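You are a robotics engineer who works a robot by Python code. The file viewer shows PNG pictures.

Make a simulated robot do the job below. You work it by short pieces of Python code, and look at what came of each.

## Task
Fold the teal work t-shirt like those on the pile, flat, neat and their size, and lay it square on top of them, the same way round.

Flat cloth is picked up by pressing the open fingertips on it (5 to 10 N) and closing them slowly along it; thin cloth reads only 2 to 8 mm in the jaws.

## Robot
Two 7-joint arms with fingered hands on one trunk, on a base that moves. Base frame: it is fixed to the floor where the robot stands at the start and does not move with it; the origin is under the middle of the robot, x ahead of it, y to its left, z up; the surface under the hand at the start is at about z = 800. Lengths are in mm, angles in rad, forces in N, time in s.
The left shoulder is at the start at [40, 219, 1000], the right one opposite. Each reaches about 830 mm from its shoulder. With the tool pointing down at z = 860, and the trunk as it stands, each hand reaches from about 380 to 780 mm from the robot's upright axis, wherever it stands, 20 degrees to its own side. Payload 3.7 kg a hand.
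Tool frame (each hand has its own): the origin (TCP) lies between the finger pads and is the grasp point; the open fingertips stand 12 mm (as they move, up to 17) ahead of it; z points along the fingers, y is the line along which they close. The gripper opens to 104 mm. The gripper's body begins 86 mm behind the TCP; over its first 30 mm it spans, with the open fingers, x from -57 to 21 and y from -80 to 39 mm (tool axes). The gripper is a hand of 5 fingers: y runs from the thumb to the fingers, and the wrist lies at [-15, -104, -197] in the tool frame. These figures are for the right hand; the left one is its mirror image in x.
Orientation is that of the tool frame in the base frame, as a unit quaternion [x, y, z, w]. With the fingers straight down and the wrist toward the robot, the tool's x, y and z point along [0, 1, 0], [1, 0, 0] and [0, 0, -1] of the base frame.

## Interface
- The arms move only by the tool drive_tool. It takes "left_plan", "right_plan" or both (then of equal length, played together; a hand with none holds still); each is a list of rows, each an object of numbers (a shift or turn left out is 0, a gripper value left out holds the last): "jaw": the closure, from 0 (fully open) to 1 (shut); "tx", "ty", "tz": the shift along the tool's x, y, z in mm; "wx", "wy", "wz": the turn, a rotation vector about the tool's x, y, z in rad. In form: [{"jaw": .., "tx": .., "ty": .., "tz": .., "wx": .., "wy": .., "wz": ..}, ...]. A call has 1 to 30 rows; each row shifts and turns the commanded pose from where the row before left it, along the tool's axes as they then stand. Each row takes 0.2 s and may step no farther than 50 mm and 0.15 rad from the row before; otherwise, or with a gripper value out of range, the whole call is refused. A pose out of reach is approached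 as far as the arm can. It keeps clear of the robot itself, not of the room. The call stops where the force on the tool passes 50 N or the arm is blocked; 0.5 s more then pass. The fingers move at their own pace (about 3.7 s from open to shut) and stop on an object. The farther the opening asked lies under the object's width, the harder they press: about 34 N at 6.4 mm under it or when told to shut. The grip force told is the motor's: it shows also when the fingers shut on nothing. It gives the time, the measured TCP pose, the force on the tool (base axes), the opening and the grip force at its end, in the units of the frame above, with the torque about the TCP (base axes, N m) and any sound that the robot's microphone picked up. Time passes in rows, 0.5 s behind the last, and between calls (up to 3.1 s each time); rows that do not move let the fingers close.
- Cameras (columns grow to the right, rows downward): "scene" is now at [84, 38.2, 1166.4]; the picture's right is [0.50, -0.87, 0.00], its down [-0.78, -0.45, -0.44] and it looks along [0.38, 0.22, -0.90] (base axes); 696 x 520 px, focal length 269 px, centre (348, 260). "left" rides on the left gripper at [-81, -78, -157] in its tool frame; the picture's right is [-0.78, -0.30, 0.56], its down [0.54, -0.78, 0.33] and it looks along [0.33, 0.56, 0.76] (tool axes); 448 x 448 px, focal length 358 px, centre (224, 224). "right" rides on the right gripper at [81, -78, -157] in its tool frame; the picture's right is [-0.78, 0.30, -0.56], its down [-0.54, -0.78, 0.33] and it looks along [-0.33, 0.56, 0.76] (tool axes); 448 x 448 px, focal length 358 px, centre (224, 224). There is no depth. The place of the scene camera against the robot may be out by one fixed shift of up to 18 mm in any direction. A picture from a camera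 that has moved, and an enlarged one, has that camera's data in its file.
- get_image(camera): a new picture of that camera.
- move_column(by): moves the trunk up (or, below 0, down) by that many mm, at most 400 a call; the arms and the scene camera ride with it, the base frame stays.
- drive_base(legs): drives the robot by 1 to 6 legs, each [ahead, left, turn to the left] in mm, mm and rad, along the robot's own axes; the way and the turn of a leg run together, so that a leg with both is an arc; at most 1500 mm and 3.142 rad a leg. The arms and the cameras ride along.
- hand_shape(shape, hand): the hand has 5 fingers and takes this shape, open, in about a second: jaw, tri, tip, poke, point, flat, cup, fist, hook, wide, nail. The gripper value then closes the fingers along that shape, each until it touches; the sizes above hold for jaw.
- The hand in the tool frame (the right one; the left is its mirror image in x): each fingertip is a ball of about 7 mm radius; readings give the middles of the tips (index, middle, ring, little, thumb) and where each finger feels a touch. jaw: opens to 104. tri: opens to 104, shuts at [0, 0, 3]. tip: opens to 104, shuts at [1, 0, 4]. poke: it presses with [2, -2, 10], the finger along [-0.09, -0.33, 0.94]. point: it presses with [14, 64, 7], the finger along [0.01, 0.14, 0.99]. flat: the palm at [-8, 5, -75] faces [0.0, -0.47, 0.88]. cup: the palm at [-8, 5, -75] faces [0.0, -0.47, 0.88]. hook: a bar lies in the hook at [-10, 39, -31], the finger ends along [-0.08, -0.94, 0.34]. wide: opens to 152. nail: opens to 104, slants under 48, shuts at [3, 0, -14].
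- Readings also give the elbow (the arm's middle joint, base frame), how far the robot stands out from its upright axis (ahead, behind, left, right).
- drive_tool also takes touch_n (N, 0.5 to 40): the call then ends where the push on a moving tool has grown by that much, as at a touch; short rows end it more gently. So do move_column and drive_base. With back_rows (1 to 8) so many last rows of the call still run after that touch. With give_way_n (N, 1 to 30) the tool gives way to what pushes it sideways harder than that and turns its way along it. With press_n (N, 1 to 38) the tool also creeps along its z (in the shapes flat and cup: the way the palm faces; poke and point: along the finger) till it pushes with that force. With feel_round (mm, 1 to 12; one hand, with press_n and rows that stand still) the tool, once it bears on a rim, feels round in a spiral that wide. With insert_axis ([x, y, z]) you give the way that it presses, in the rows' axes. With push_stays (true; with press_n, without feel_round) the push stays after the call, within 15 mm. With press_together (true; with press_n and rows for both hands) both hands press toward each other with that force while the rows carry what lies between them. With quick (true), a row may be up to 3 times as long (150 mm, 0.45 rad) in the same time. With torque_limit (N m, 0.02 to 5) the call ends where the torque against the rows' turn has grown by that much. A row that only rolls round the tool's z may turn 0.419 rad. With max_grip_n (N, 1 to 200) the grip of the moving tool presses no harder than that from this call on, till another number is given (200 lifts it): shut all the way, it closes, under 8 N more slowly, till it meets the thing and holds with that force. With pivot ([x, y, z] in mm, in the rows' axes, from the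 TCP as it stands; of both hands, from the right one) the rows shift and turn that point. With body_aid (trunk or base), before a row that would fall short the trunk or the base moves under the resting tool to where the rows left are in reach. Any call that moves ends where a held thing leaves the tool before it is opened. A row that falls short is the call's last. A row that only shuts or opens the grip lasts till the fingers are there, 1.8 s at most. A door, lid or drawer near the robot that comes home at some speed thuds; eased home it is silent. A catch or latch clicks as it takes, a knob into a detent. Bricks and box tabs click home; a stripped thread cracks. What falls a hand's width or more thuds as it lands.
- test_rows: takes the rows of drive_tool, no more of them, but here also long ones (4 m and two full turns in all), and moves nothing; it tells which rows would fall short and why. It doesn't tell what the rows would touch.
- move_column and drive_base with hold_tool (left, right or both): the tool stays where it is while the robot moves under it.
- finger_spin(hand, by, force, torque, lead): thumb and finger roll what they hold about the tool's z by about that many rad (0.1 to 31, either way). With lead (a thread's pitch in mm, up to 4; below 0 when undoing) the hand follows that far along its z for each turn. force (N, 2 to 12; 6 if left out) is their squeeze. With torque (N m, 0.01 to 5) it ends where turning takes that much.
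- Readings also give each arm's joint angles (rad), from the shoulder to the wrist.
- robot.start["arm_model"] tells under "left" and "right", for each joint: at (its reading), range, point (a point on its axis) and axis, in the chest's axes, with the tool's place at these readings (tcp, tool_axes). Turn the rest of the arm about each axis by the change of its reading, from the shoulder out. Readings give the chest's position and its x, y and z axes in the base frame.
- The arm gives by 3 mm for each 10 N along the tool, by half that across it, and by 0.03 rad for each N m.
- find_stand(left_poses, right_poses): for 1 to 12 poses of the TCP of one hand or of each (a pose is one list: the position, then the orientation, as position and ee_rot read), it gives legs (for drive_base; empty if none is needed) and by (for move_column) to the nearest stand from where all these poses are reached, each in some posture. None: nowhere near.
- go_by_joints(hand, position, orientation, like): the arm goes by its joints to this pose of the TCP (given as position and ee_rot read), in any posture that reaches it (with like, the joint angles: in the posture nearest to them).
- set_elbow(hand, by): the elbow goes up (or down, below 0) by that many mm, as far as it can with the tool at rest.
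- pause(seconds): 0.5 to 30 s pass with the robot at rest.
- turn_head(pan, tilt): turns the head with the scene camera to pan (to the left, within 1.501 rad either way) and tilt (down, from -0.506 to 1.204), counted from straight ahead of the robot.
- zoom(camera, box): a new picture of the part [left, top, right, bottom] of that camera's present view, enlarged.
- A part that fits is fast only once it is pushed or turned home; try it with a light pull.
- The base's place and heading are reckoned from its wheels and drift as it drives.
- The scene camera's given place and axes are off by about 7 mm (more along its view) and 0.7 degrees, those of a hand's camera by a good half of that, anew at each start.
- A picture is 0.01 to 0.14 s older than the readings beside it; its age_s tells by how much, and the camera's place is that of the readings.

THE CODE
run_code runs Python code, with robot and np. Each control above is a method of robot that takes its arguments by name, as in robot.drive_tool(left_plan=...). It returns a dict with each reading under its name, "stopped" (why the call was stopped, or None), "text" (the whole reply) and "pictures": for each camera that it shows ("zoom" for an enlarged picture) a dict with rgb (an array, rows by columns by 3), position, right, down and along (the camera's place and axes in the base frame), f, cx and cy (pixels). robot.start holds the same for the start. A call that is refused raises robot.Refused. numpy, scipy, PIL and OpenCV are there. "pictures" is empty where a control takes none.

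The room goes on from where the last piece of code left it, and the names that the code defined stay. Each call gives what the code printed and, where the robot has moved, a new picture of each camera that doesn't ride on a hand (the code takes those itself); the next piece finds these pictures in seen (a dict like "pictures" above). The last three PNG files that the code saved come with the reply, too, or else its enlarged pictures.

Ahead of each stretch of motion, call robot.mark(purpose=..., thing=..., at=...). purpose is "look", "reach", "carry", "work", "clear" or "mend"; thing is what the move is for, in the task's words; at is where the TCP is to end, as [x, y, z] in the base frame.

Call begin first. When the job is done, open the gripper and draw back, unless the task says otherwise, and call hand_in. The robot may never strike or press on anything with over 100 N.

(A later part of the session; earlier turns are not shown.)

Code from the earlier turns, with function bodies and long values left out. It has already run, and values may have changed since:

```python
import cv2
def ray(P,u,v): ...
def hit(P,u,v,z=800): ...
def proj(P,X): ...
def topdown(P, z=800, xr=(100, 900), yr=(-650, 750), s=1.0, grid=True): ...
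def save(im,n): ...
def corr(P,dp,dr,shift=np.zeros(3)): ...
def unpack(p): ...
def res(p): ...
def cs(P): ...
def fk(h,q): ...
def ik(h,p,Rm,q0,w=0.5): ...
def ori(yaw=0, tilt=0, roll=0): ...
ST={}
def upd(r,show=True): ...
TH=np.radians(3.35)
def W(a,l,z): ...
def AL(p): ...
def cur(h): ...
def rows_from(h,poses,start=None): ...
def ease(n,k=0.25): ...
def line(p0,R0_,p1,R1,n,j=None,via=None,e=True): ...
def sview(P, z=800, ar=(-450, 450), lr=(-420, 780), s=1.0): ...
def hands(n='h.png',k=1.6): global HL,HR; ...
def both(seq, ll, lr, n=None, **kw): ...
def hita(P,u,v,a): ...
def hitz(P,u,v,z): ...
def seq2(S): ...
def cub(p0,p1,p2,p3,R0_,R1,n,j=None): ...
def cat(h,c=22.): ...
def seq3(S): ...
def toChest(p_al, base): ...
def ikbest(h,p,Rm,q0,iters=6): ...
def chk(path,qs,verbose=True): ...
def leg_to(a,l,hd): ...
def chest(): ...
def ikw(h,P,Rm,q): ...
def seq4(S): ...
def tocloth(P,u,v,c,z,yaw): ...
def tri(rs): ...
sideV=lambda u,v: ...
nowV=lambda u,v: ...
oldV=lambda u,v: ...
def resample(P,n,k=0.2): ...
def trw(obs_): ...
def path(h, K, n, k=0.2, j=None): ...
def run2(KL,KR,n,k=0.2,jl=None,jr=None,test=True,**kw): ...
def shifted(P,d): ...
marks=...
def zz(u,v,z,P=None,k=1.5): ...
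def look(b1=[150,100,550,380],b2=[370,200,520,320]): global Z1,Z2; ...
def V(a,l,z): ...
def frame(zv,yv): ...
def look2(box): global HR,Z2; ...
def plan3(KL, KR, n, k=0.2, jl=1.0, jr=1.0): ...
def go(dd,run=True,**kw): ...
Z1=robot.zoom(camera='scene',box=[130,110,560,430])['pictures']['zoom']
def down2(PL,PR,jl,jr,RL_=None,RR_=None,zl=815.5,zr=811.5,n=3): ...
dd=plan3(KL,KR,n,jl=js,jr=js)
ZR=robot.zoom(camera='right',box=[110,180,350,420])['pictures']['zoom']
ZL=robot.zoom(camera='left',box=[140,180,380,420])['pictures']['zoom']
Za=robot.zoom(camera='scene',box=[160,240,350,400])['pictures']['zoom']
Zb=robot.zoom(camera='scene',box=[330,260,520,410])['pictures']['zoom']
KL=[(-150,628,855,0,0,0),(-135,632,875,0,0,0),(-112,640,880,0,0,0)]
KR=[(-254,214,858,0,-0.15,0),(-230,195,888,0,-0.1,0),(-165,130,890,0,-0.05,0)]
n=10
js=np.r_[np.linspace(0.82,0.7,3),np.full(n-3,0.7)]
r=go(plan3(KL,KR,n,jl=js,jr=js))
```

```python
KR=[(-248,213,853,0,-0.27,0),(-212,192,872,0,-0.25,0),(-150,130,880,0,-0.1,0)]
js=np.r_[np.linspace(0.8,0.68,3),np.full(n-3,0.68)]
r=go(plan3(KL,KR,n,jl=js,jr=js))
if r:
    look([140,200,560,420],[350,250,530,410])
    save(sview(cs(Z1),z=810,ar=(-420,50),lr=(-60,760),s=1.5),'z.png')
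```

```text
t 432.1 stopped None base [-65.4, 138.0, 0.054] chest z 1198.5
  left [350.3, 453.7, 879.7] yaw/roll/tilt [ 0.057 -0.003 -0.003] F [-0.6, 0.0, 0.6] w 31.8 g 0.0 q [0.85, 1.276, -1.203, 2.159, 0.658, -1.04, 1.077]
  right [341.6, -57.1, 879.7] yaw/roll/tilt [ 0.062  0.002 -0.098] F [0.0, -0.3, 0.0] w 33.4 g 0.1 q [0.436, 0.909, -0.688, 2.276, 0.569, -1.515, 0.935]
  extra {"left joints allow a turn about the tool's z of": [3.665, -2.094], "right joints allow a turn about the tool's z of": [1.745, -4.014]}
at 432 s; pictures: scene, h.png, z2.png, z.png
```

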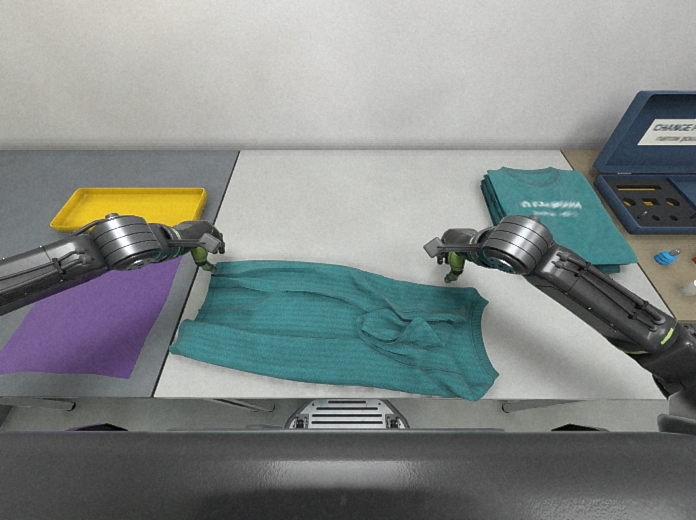

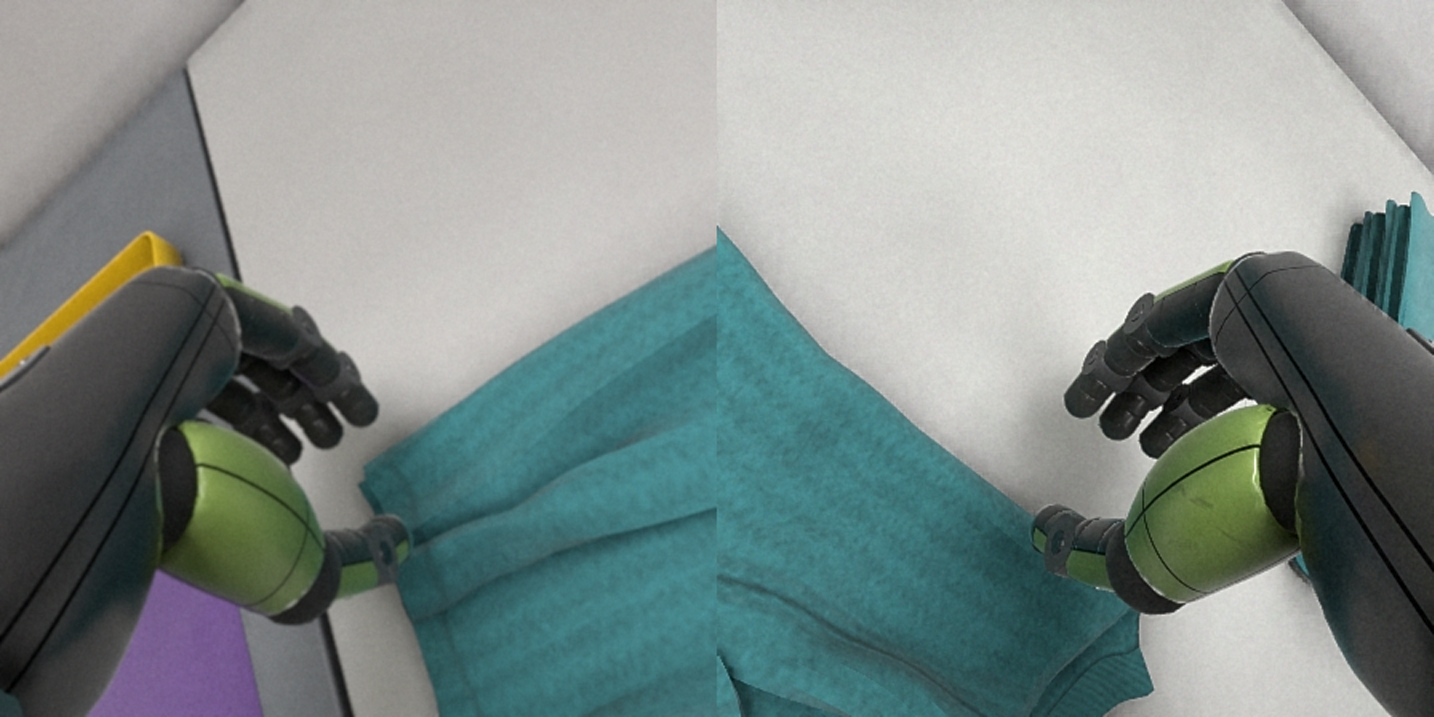

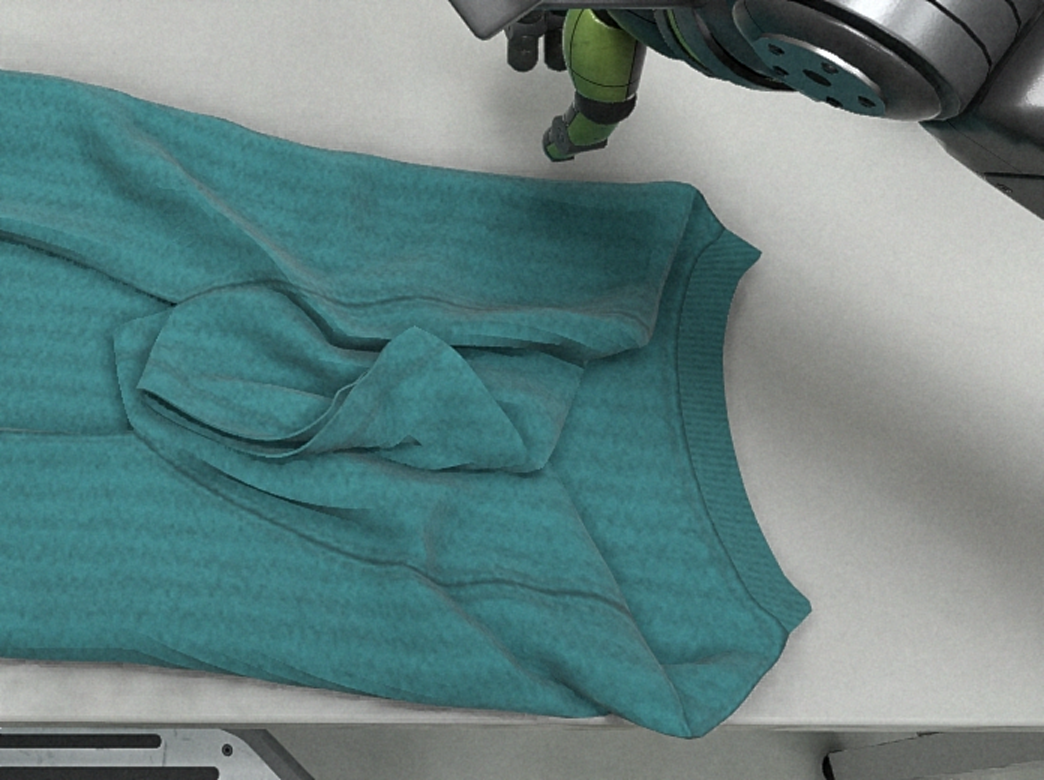

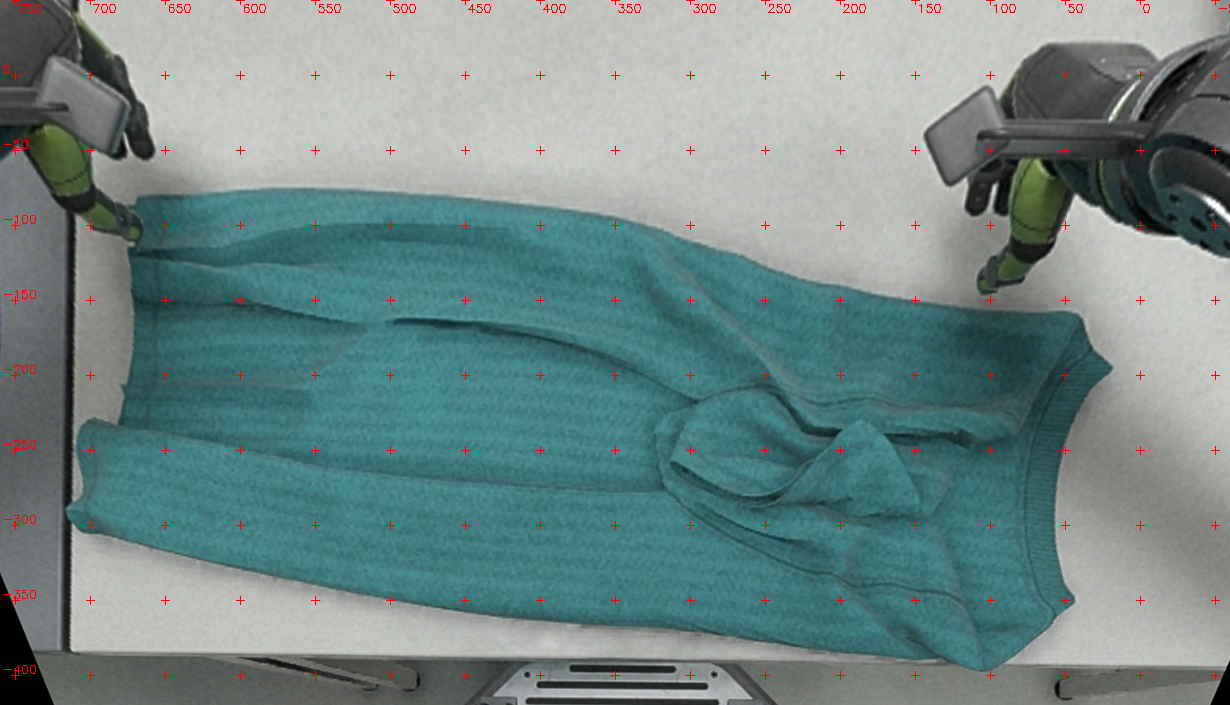

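```python
ZR=robot.zoom(camera='right',box=[0,300,200,448])['pictures']['zoom']
ZL=robot.zoom(camera='left',box=[200,260,388,448])['pictures']['zoom']
save(cv2.resize(np.clip(ZL['rgb'].astype(float)*1.5,0,255).astype(np.uint8),None,fx=2,fy=2,interpolation=cv2.INTER_CUBIC),'h.png')
Za=robot.zoom(camera='scene',box=[165,250,285,350])['pictures']['zoom']
Zb=robot.zoom(camera='scene',box=[350,285,470,375])['pictures']['zoom']
save(cv2.resize(np.clip(Za['rgb']*1.4,0,255).astype(np.uint8),None,fx=1.7,fy=1.7,interpolation=cv2.INTER_CUBIC),'z.png')
save(cv2.resize(np.clip(Zb['rgb']*1.4,0,255).astype(np.uint8),None,fx=1.7,fy=1.7,interpolation=cv2.INTER_CUBIC),'z2.png')
print(Za['rgb'].shape,Zb['rgb'].shape,ZL['rgb'].shape)
```

```text
(520, 696, 3) (520, 696, 3) (448, 448, 3)
at 432 s; pictures: h.png, z.png, z2.png
```

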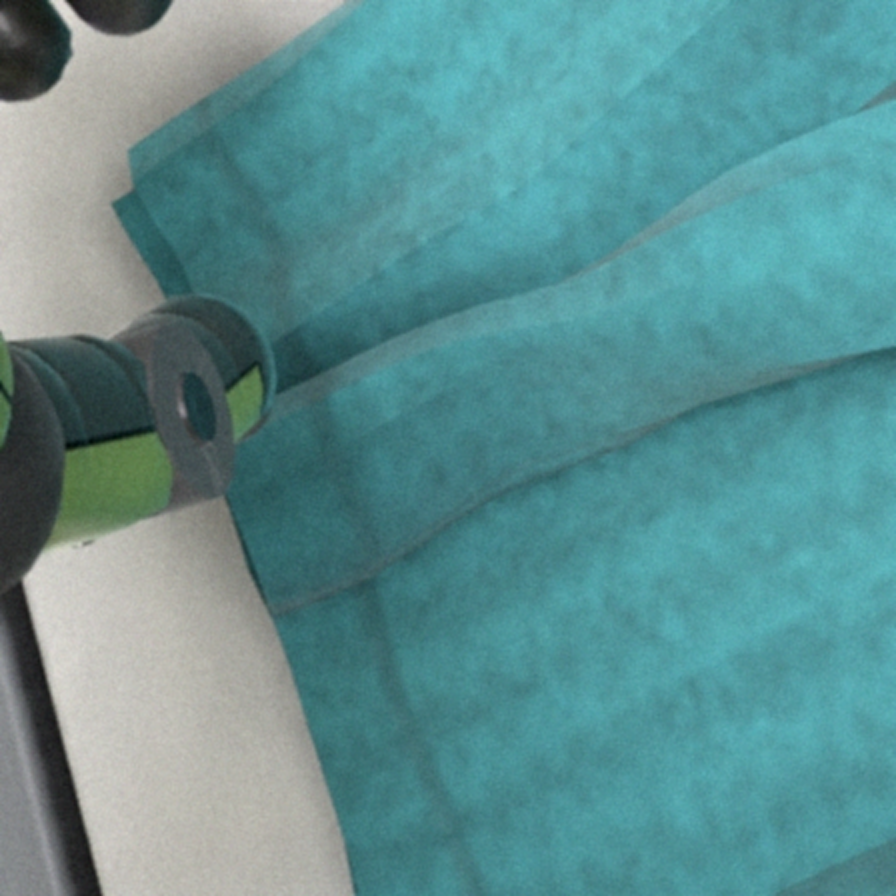

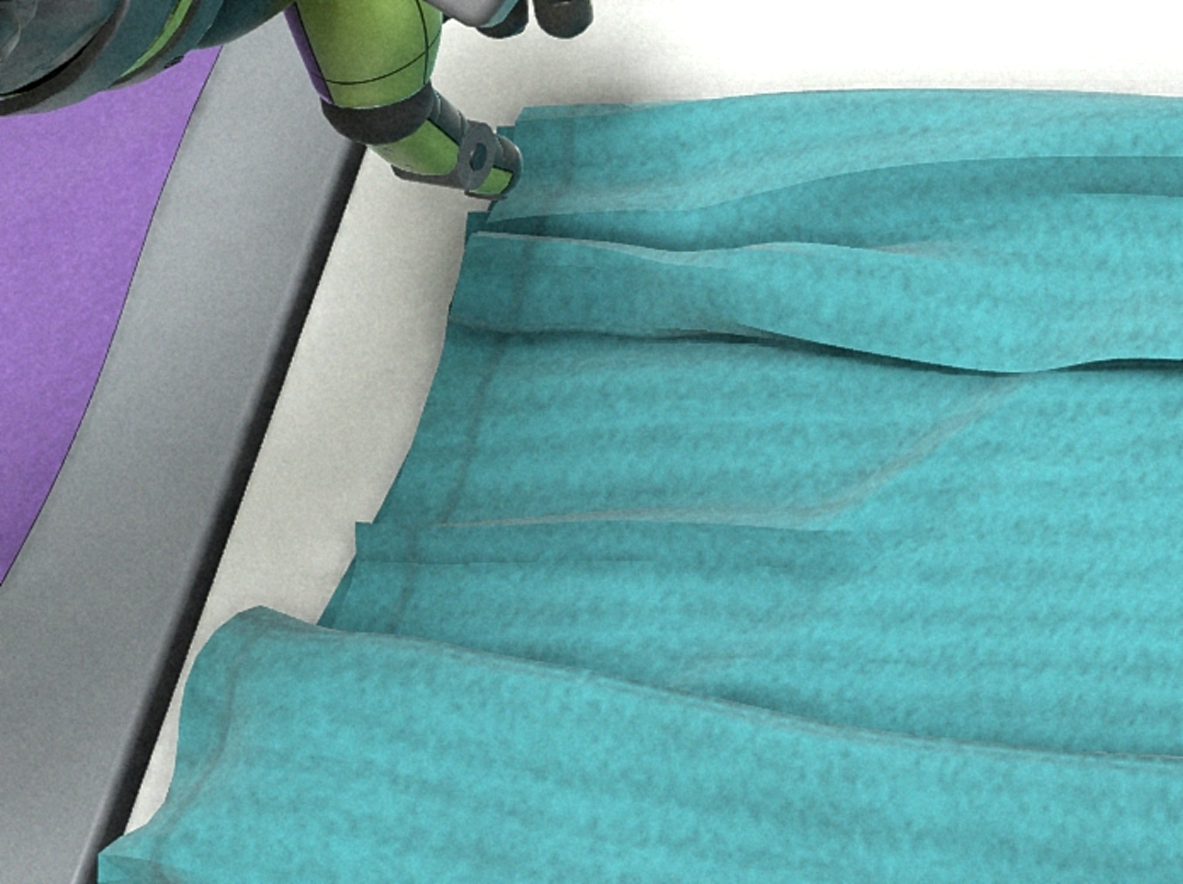

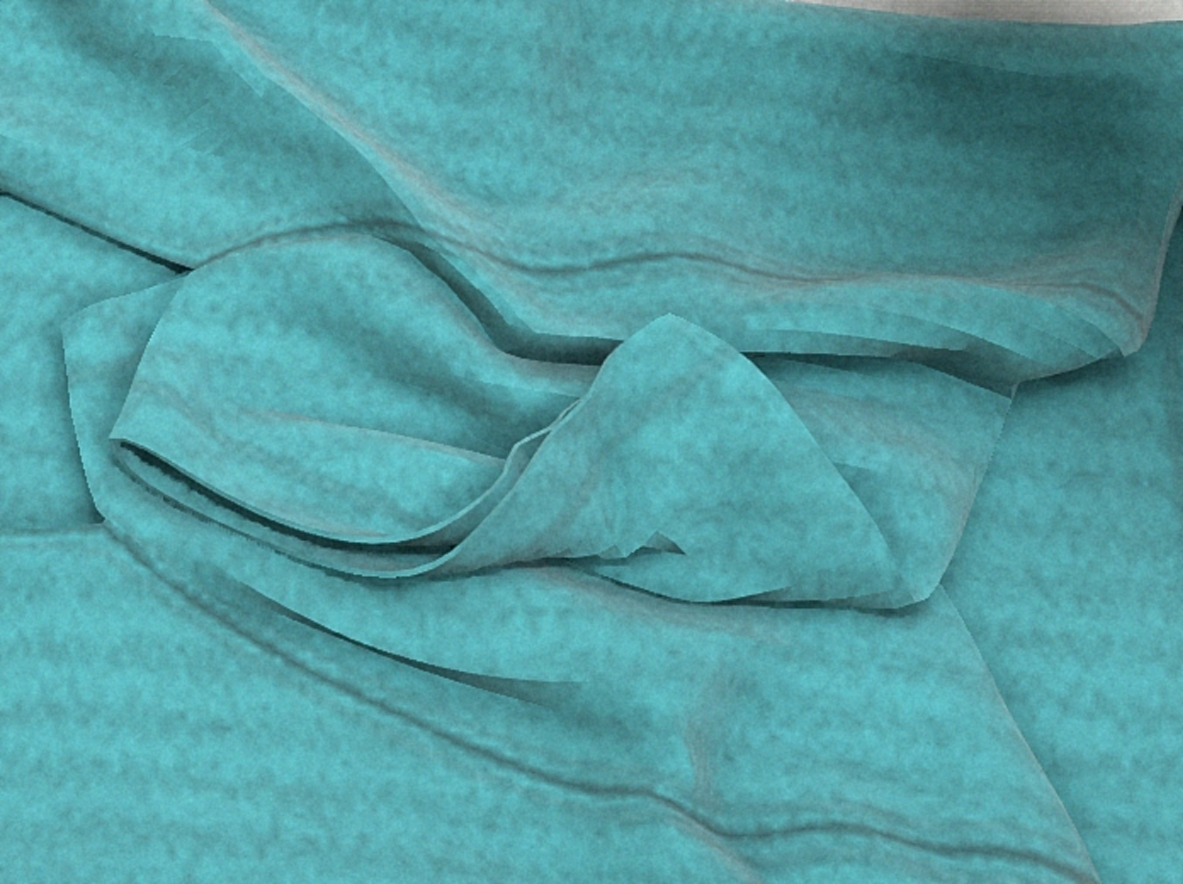

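```python
C=cs(Za)
for nm,a,b in [('seam@stitch',(528,238),(325,390)),('loop@hem',(450,322),(275,612)),('fold corner',(523,107),(130,150)),('loop@stitch',(500,333),(368,575))]:
    print(nm,trw([(C,a[0]/1.7,a[1]/1.7),(ZL,b[0]/2,b[1]/2)]))
C=cs(Zb)
for z in (810,820,830,840):
    print(z,[hitz(C,u/1.7,v/1.7,z) for u,v in [(670,315),(915,600),(450,560),(600,370),(770,385)]])
KL=[(-125,636,870,0,0,0),(-135,636,850,0,0,0)]
KR=[(-200,160,885,0.8,0,0),(-258,188,868,1.5,0,0)]
go(plan3(KL,KR,16,jl=0.68,jr=0.62),run=False)
```

```text
seam@stitch (array([-130.,  652.,  822.]), [1, 1])
loop@hem (array([-151.,  671.,  816.]), [3, 3])
fold corner (array([-74., 678., 800.]), [3, 3])
loop@stitch (array([-150.,  662.,  806.]), [2, 2])
810 [array([-230.,  186.,  810.]), array([-294.,  144.,  810.]), array([-284.,  242.,  810.]), array([-242.,  204.,  810.]), array([-246.,  167.,  810.])]
820 [array([-234.,  189.,  820.]), array([-296.,  147.,  820.]), array([-287.,  244.,  820.]), array([-246.,  206.,  820.]), array([-250.,  170.,  820.])]
830 [array([-237.,  192.,  830.]), array([-299.,  151.,  830.]), array([-290.,  245.,  830.]), array([-250.,  209.,  830.]), array([-253.,  173.,  830.])]
840 [array([-241.,  195.,  840.]), array([-302.,  154.,  840.]), array([-293.,  247.,  840.]), array([-253.,  211.,  840.]), array([-257.,  176.,  840.])]
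max step 9.3 0.126 every row is in reach
at 432 s; pictures: scene
```

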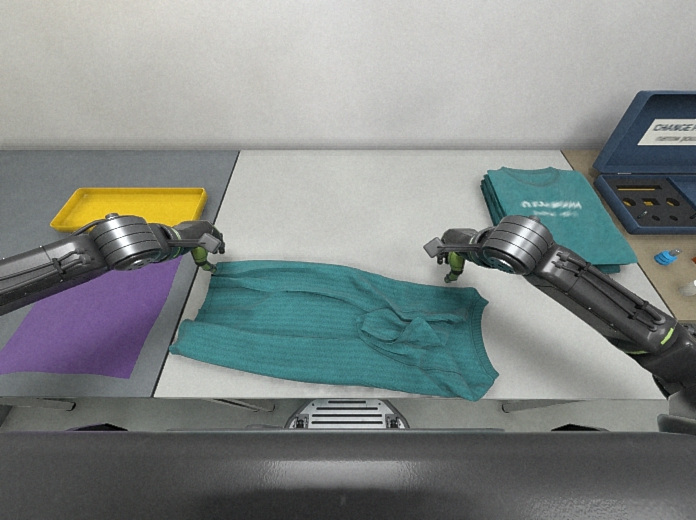

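```python
robot.mark(purpose='mend',thing='sleeve tip and hem corner of the teal t-shirt',at=list(W(-258,188,825)))
KL=[(-125,636,870,0,0,0),(-137,636,848,0,0,0)]
r=go(plan3(KL,KR,16,jl=0.72,jr=0.60))
look([140,200,560,420],[350,285,470,375])
ZR=robot.zoom(camera='right',box=[120,180,360,420])['pictures']['zoom']
ZL=robot.zoom(camera='left',box=[140,190,380,430])['pictures']['zoom']
save(cv2.resize(np.clip(np.hstack([ZL['rgb'],ZR['rgb']]).astype(float)*1.5,0,255).astype(np.uint8),None,fx=1.8,fy=1.8,interpolation=cv2.INTER_CUBIC),'h.png')
```

```text
t 435.6 stopped None base [-65.4, 138.0, 0.054] chest z 1198.3
  left [326.1, 448.2, 847.9] yaw/roll/tilt [ 0.057 -0.003 -0.003] F [-0.6, 0.2, 0.7] w 30.2 g 0.0 q [0.75, 1.286, -1.236, 2.19, 0.515, -0.998, 1.175]
  right [231.5, -5.1, 867.8] yaw/roll/tilt [1.555 0.004 0.004] F [-0.3, -0.5, 0.0] w 42.4 g 0.0 q [0.476, 1.126, -0.86, 2.278, 1.414, -1.031, -0.611]
  extra {"left joints allow a turn about the tool's z of": [3.84, -1.92], "right joints allow a turn about the tool's z of": [0.698, -4.014]}
at 436 s; pictures: scene, z.png, z2.png, h.png
```

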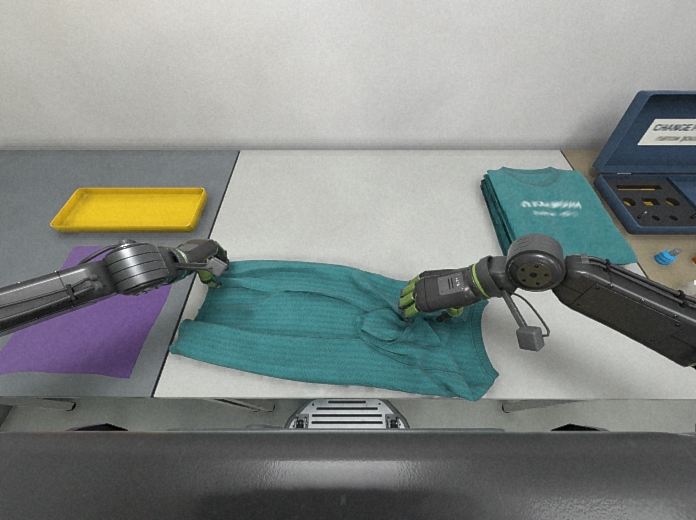

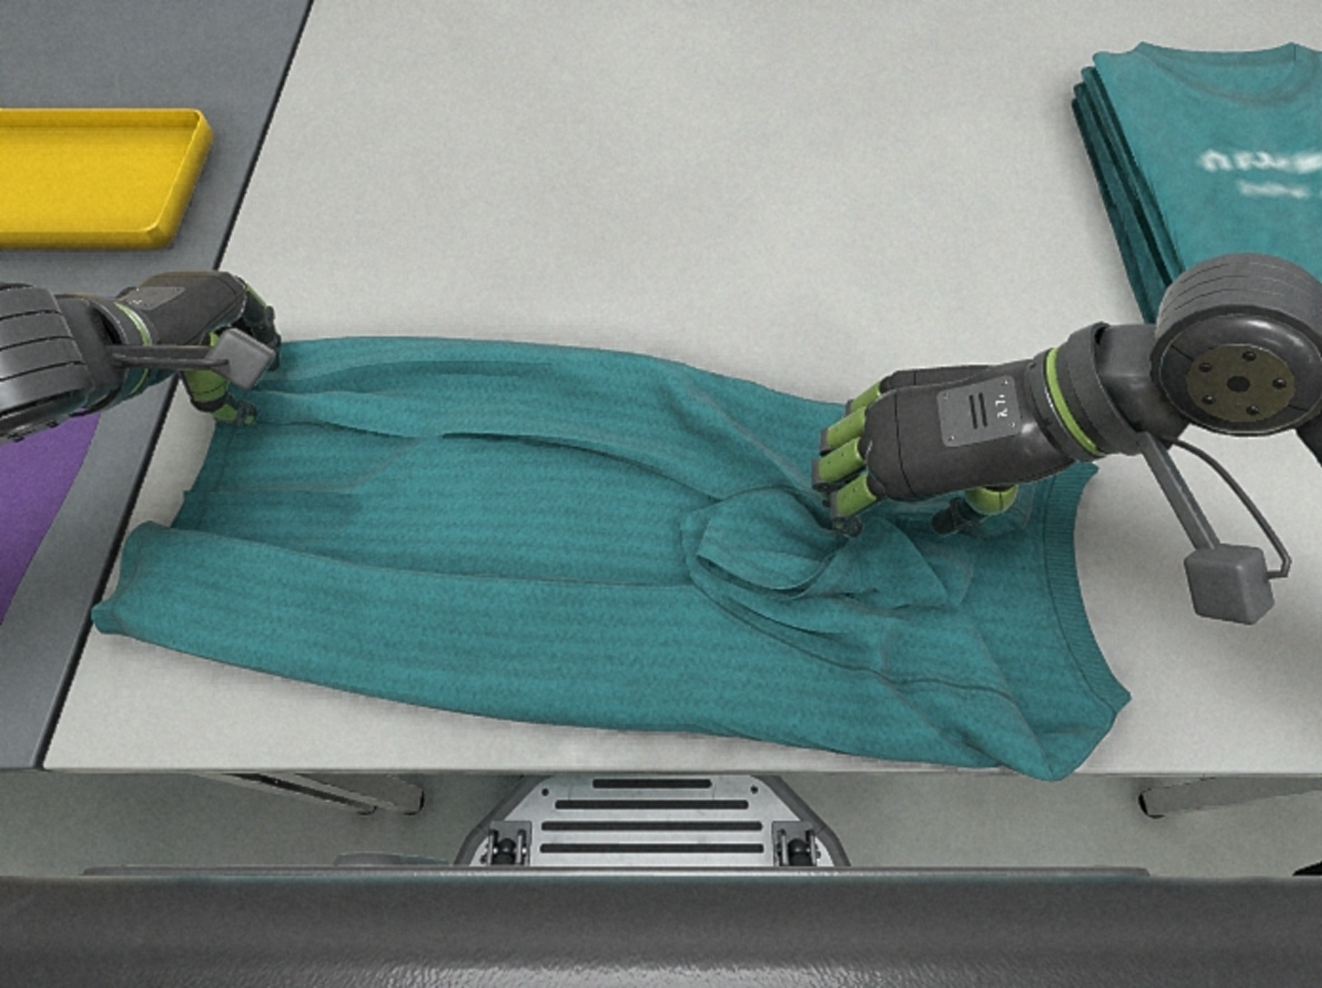

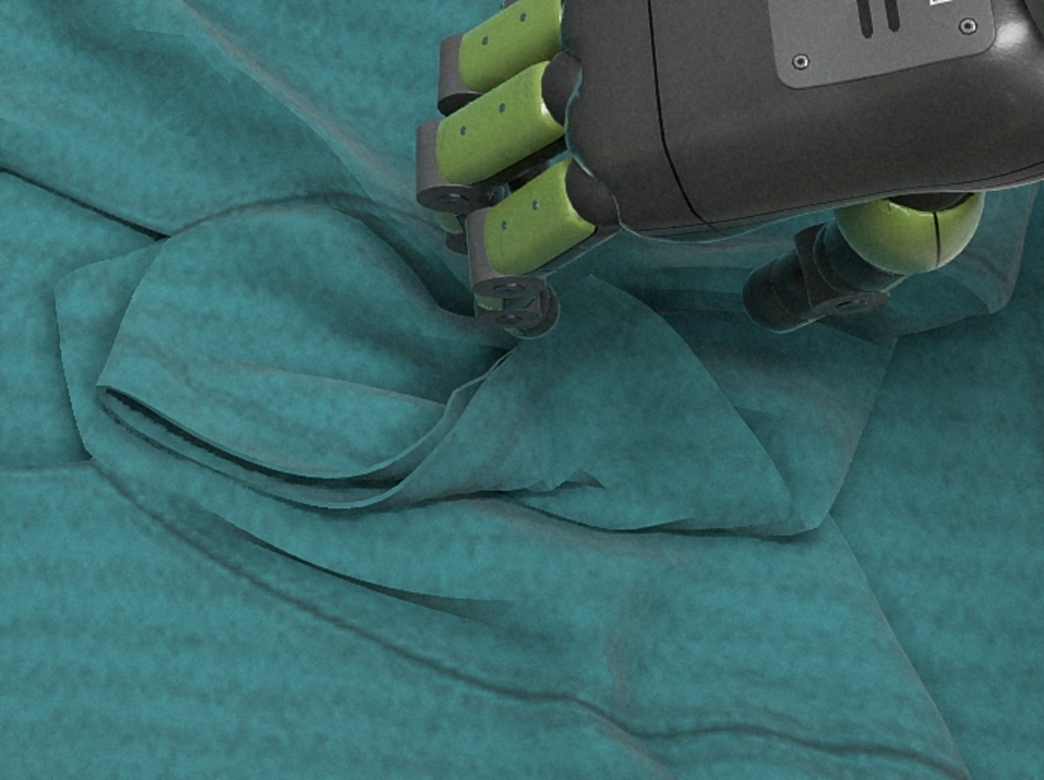

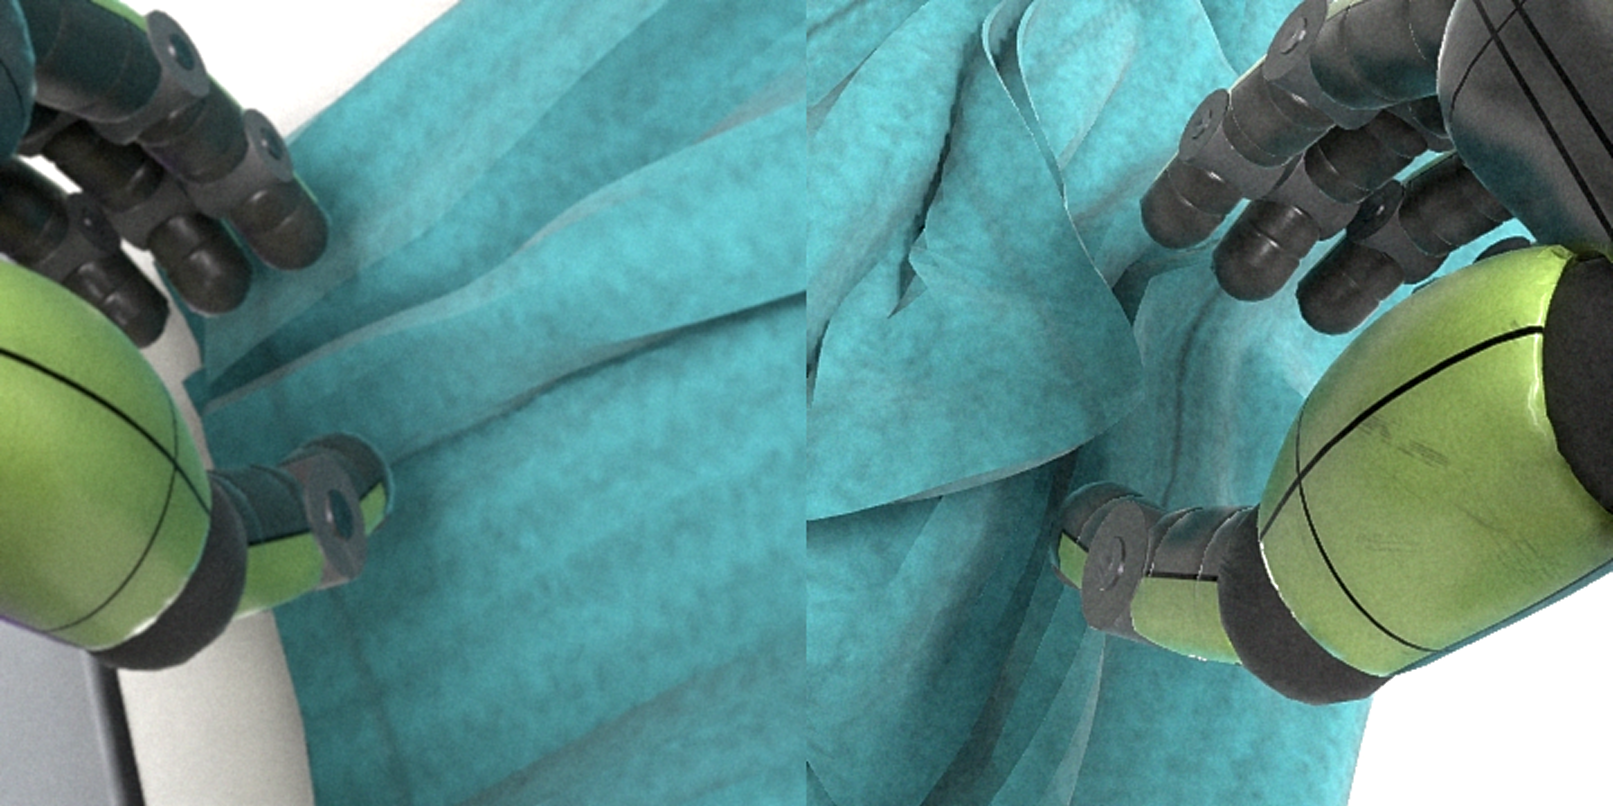

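```python
C=cs(Zb)
for nm,a,b in [('tip',(670,315),(1143-806,397)),('notch',(685,552),(890-806,317)),('cuffbend',(400,575),(985-806,30))]:
    print(nm,trw([(C,a[0]/1.7,a[1]/1.7),(ZR,b[0]/1.8,b[1]/1.8)]))
C=cs(Za)
for nm,a,b in [('seam corner',(478,233),(205,405)),('seam@stitch',(528,238),(270,385)),('pleat corner',(487,222),(208,385))]:
    print(nm,trw([(C,a[0]/1.7,a[1]/1.7),(ZL,b[0]/1.8,b[1]/1.8)]))
save(marks('right',ZR,840,(-310,-200),(130,260),6),'z.png')
save(marks('left',ZL,820,(-190,-70),(580,700),6),'z2.png')
```

```text
tip (array([-243.,  196.,  843.]), [1, 1])
notch (array([-288.,  195.,  826.]), [0, 0])
cuffbend (array([-293.,  256.,  831.]), [0, 0])
seam corner (array([-142.,  651.,  850.]), [3, 3])
seam@stitch (array([-139.,  644.,  839.]), [3, 3])
pleat corner (array([-141.,  647.,  854.]), [2, 2])
at 436 s; pictures: z.png, z2.png
```

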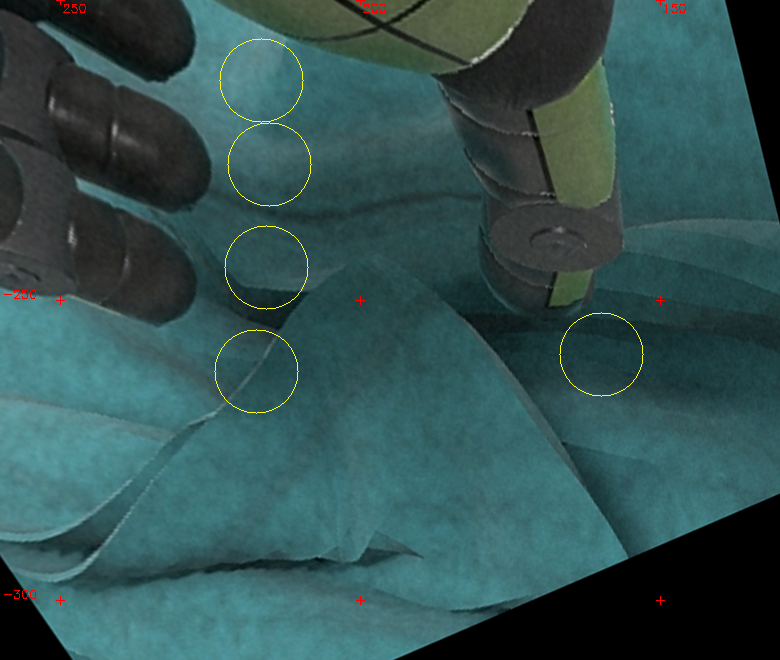

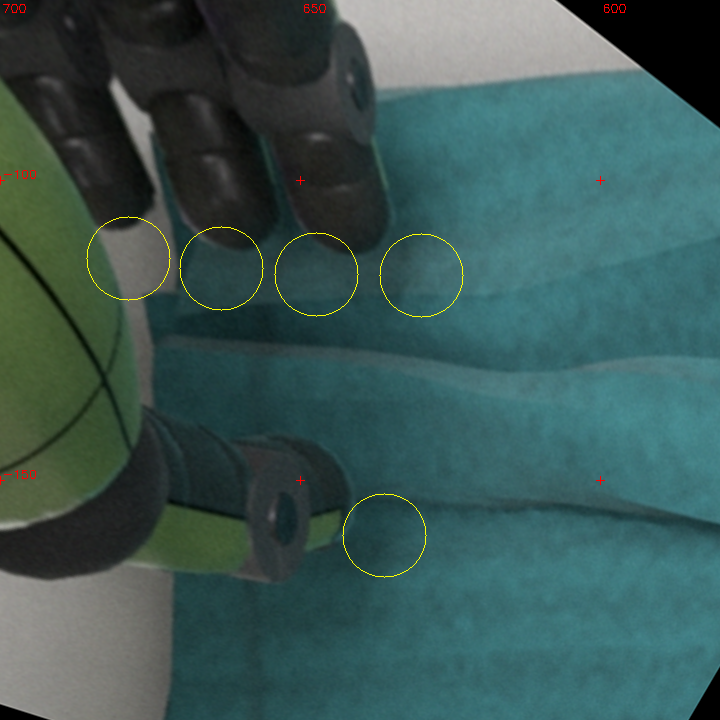

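```python
for ro in (0.2,-0.2):
    Rr=ori(TH+1.5,0,ro); print(ro,[(Rr@np.array(f))[2].round(1) for f in ST['right_fingertips']])
ro=0.2 if (ori(TH+1.5,0,0.2)@np.array([1,0,0]))[2]<0 else -0.2
KL=[(-135,644,838,0,0,0),(-134,646,826.5,0,0,0)]
KR=[(-262,193,855,1.5,0,ro),(-262,194,836,1.5,0,ro)]
r=go(plan3(KL,KR,8,jl=np.r_[0.78,0.83,np.full(6,0.84)],jr=0.55))
def handz(bl=[140,190,380,430],br=[120,180,360,420],g=1.5):
    global ZL,ZR
    ZR=robot.zoom(camera='right',box=br)['pictures']['zoom']
    ZL=robot.zoom(camera='left',box=bl)['pictures']['zoom']
    save(cv2.resize(np.clip(np.hstack([ZL['rgb'],ZR['rgb']]).astype(float)*g,0,255).astype(np.uint8),None,fx=1.8,fy=1.8,interpolation=cv2.INTER_CUBIC),'h.png')
look([165,235,285,325],[350,285,470,375]); handz([160,220,320,380],[130,200,330,400])
```

```text
0.2 [np.float64(-2.7), np.float64(-5.3), np.float64(-5.2), np.float64(3.4), np.float64(-3.7)]
-0.2 [np.float64(-5.2), np.float64(-0.9), np.float64(6.0), np.float64(20.1), np.float64(-3.4)]
t 437.6 stopped None base [-65.4, 138.0, 0.054] chest z 1198.3
  left [328.7, 459.0, 826.7] yaw/roll/tilt [0.061 0.004 0.002] F [-0.6, 0.1, 0.8] w 17.0 g 0.1 q [0.709, 1.278, -1.25, 2.133, 0.459, -0.939, 1.189]
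  right [227.1, -0.2, 835.6] yaw/roll/tilt [ 1.561 -0.2    0.001] F [-0.1, -0.1, 0.3] w 46.1 g 0.1 q [0.326, 1.152, -0.909, 2.351, 1.063, -0.84, -0.581]
  extra {"left joints allow a turn about the tool's z of": [0.524, -1.92], "right joints allow a turn about the tool's z of": [0.698, -4.189]}
at 438 s; pictures: scene, z.png, z2.png, h.png
```

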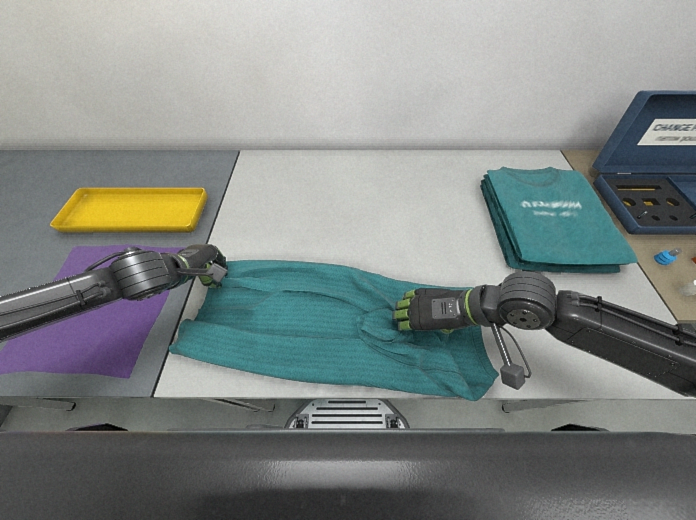

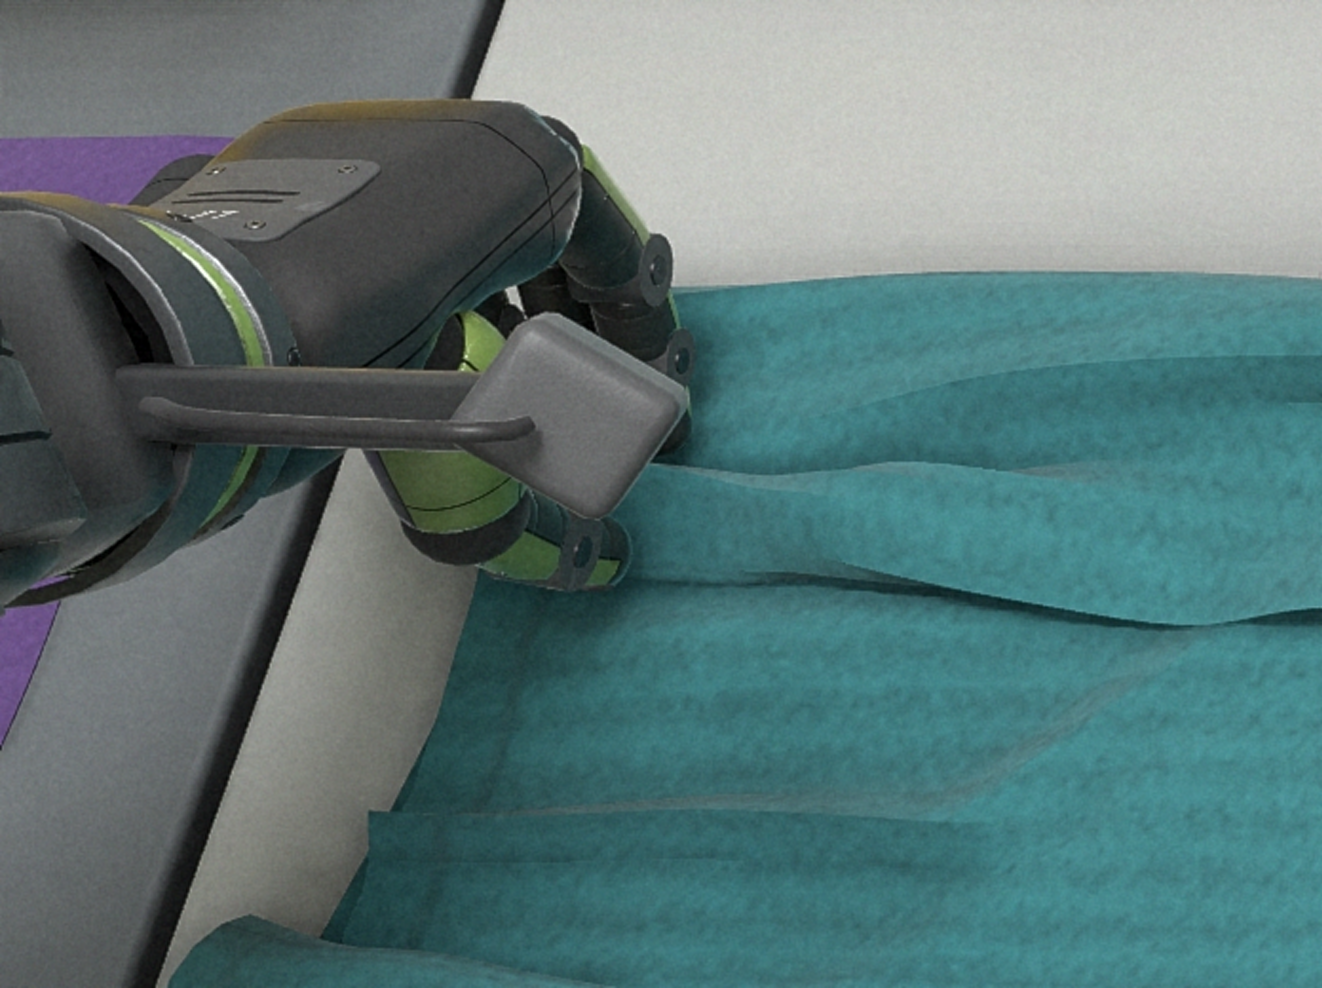

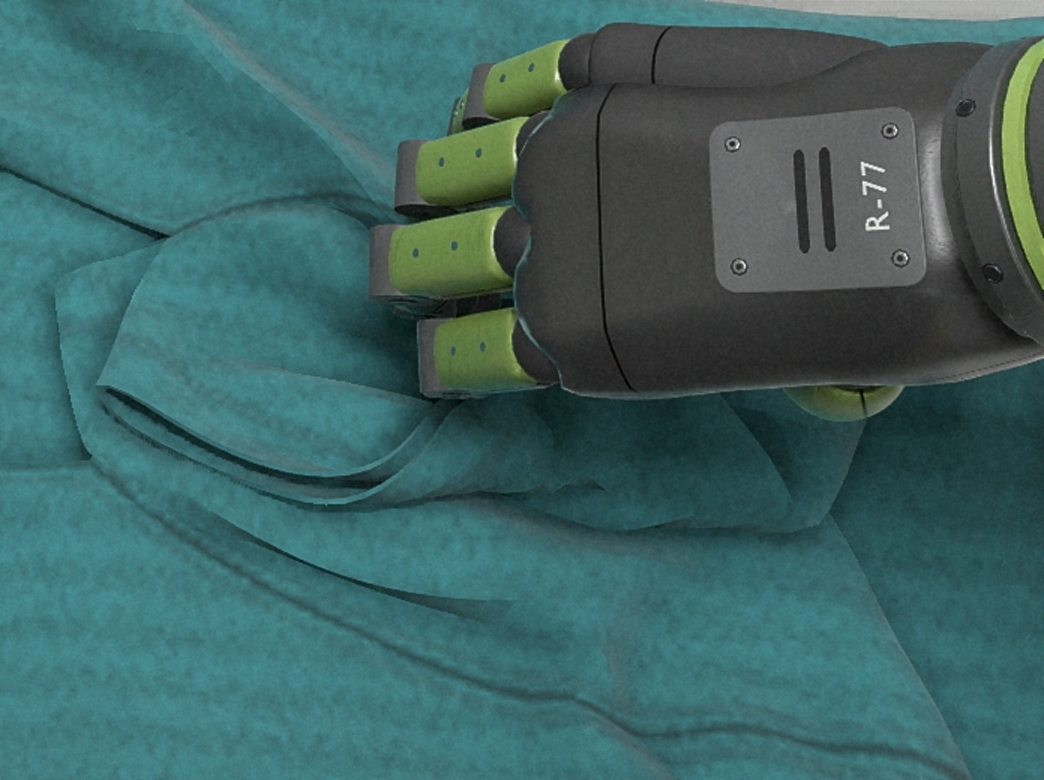

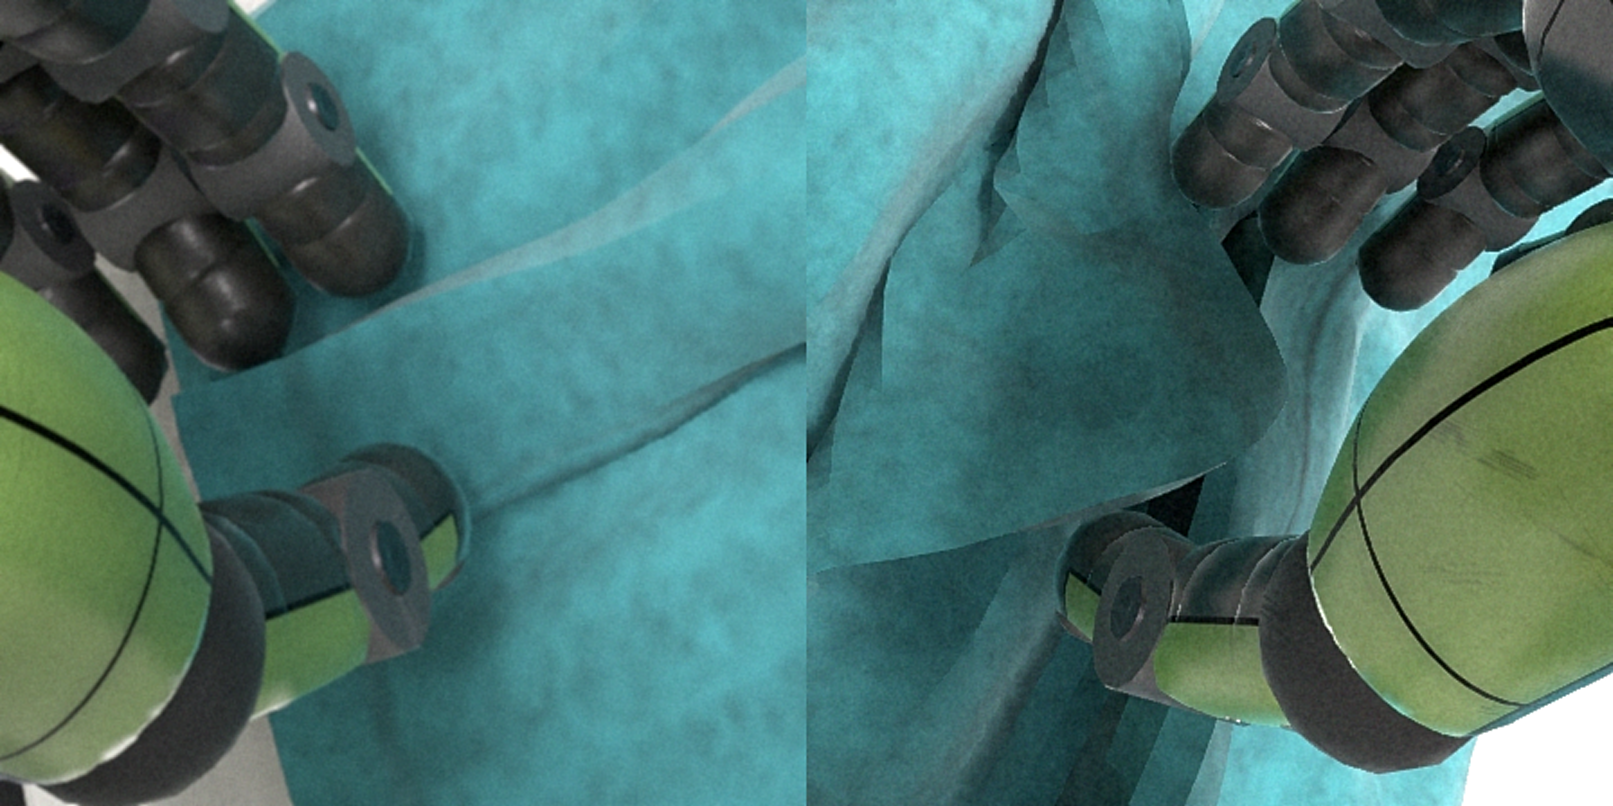

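```python
n=14
jl=np.r_[np.full(3,0.84),np.linspace(0.87,1,6),np.ones(5)]; jr=np.r_[np.linspace(0.59,1,11),np.ones(3)]
Lp=[dict(jaw=float(j),tz=(1.0 if i<2 else 0.0)) for i,j in enumerate(jl)]
Rp=[dict(jaw=float(j)) for j in jr]
r=upd(robot.drive_tool(left_plan=Lp,right_plan=Rp))
look([165,235,285,325],[350,285,470,375]); handz([160,220,320,380],[130,200,330,400])
```

```text
t 441.9 stopped None base [-65.4, 138.0, 0.054] chest z 1198.3
  left [327.9, 458.7, 825.3] yaw/roll/tilt [0.062 0.004 0.002] F [-0.4, -0.2, 0.9] w 0.0 g 34.5 q [0.705, 1.276, -1.251, 2.131, 0.454, -0.941, 1.192]
  right [227.1, -0.4, 835.7] yaw/roll/tilt [ 1.561 -0.2    0.001] F [-0.1, -0.4, 0.4] w 4.3 g 33.7 q [0.326, 1.152, -0.909, 2.351, 1.063, -0.84, -0.581]
  extra {'left_mean force': [-0.42, -0.01, 0.75], 'right_mean force': [-0.11, -0.25, 0.28], "left joints allow a turn about the tool's z of": [0.524, -1.92], "right joints allow a turn about the tool's z of": [0.698, -4.189]}
at 442 s; pictures: scene, z.png, z2.png, h.png
```

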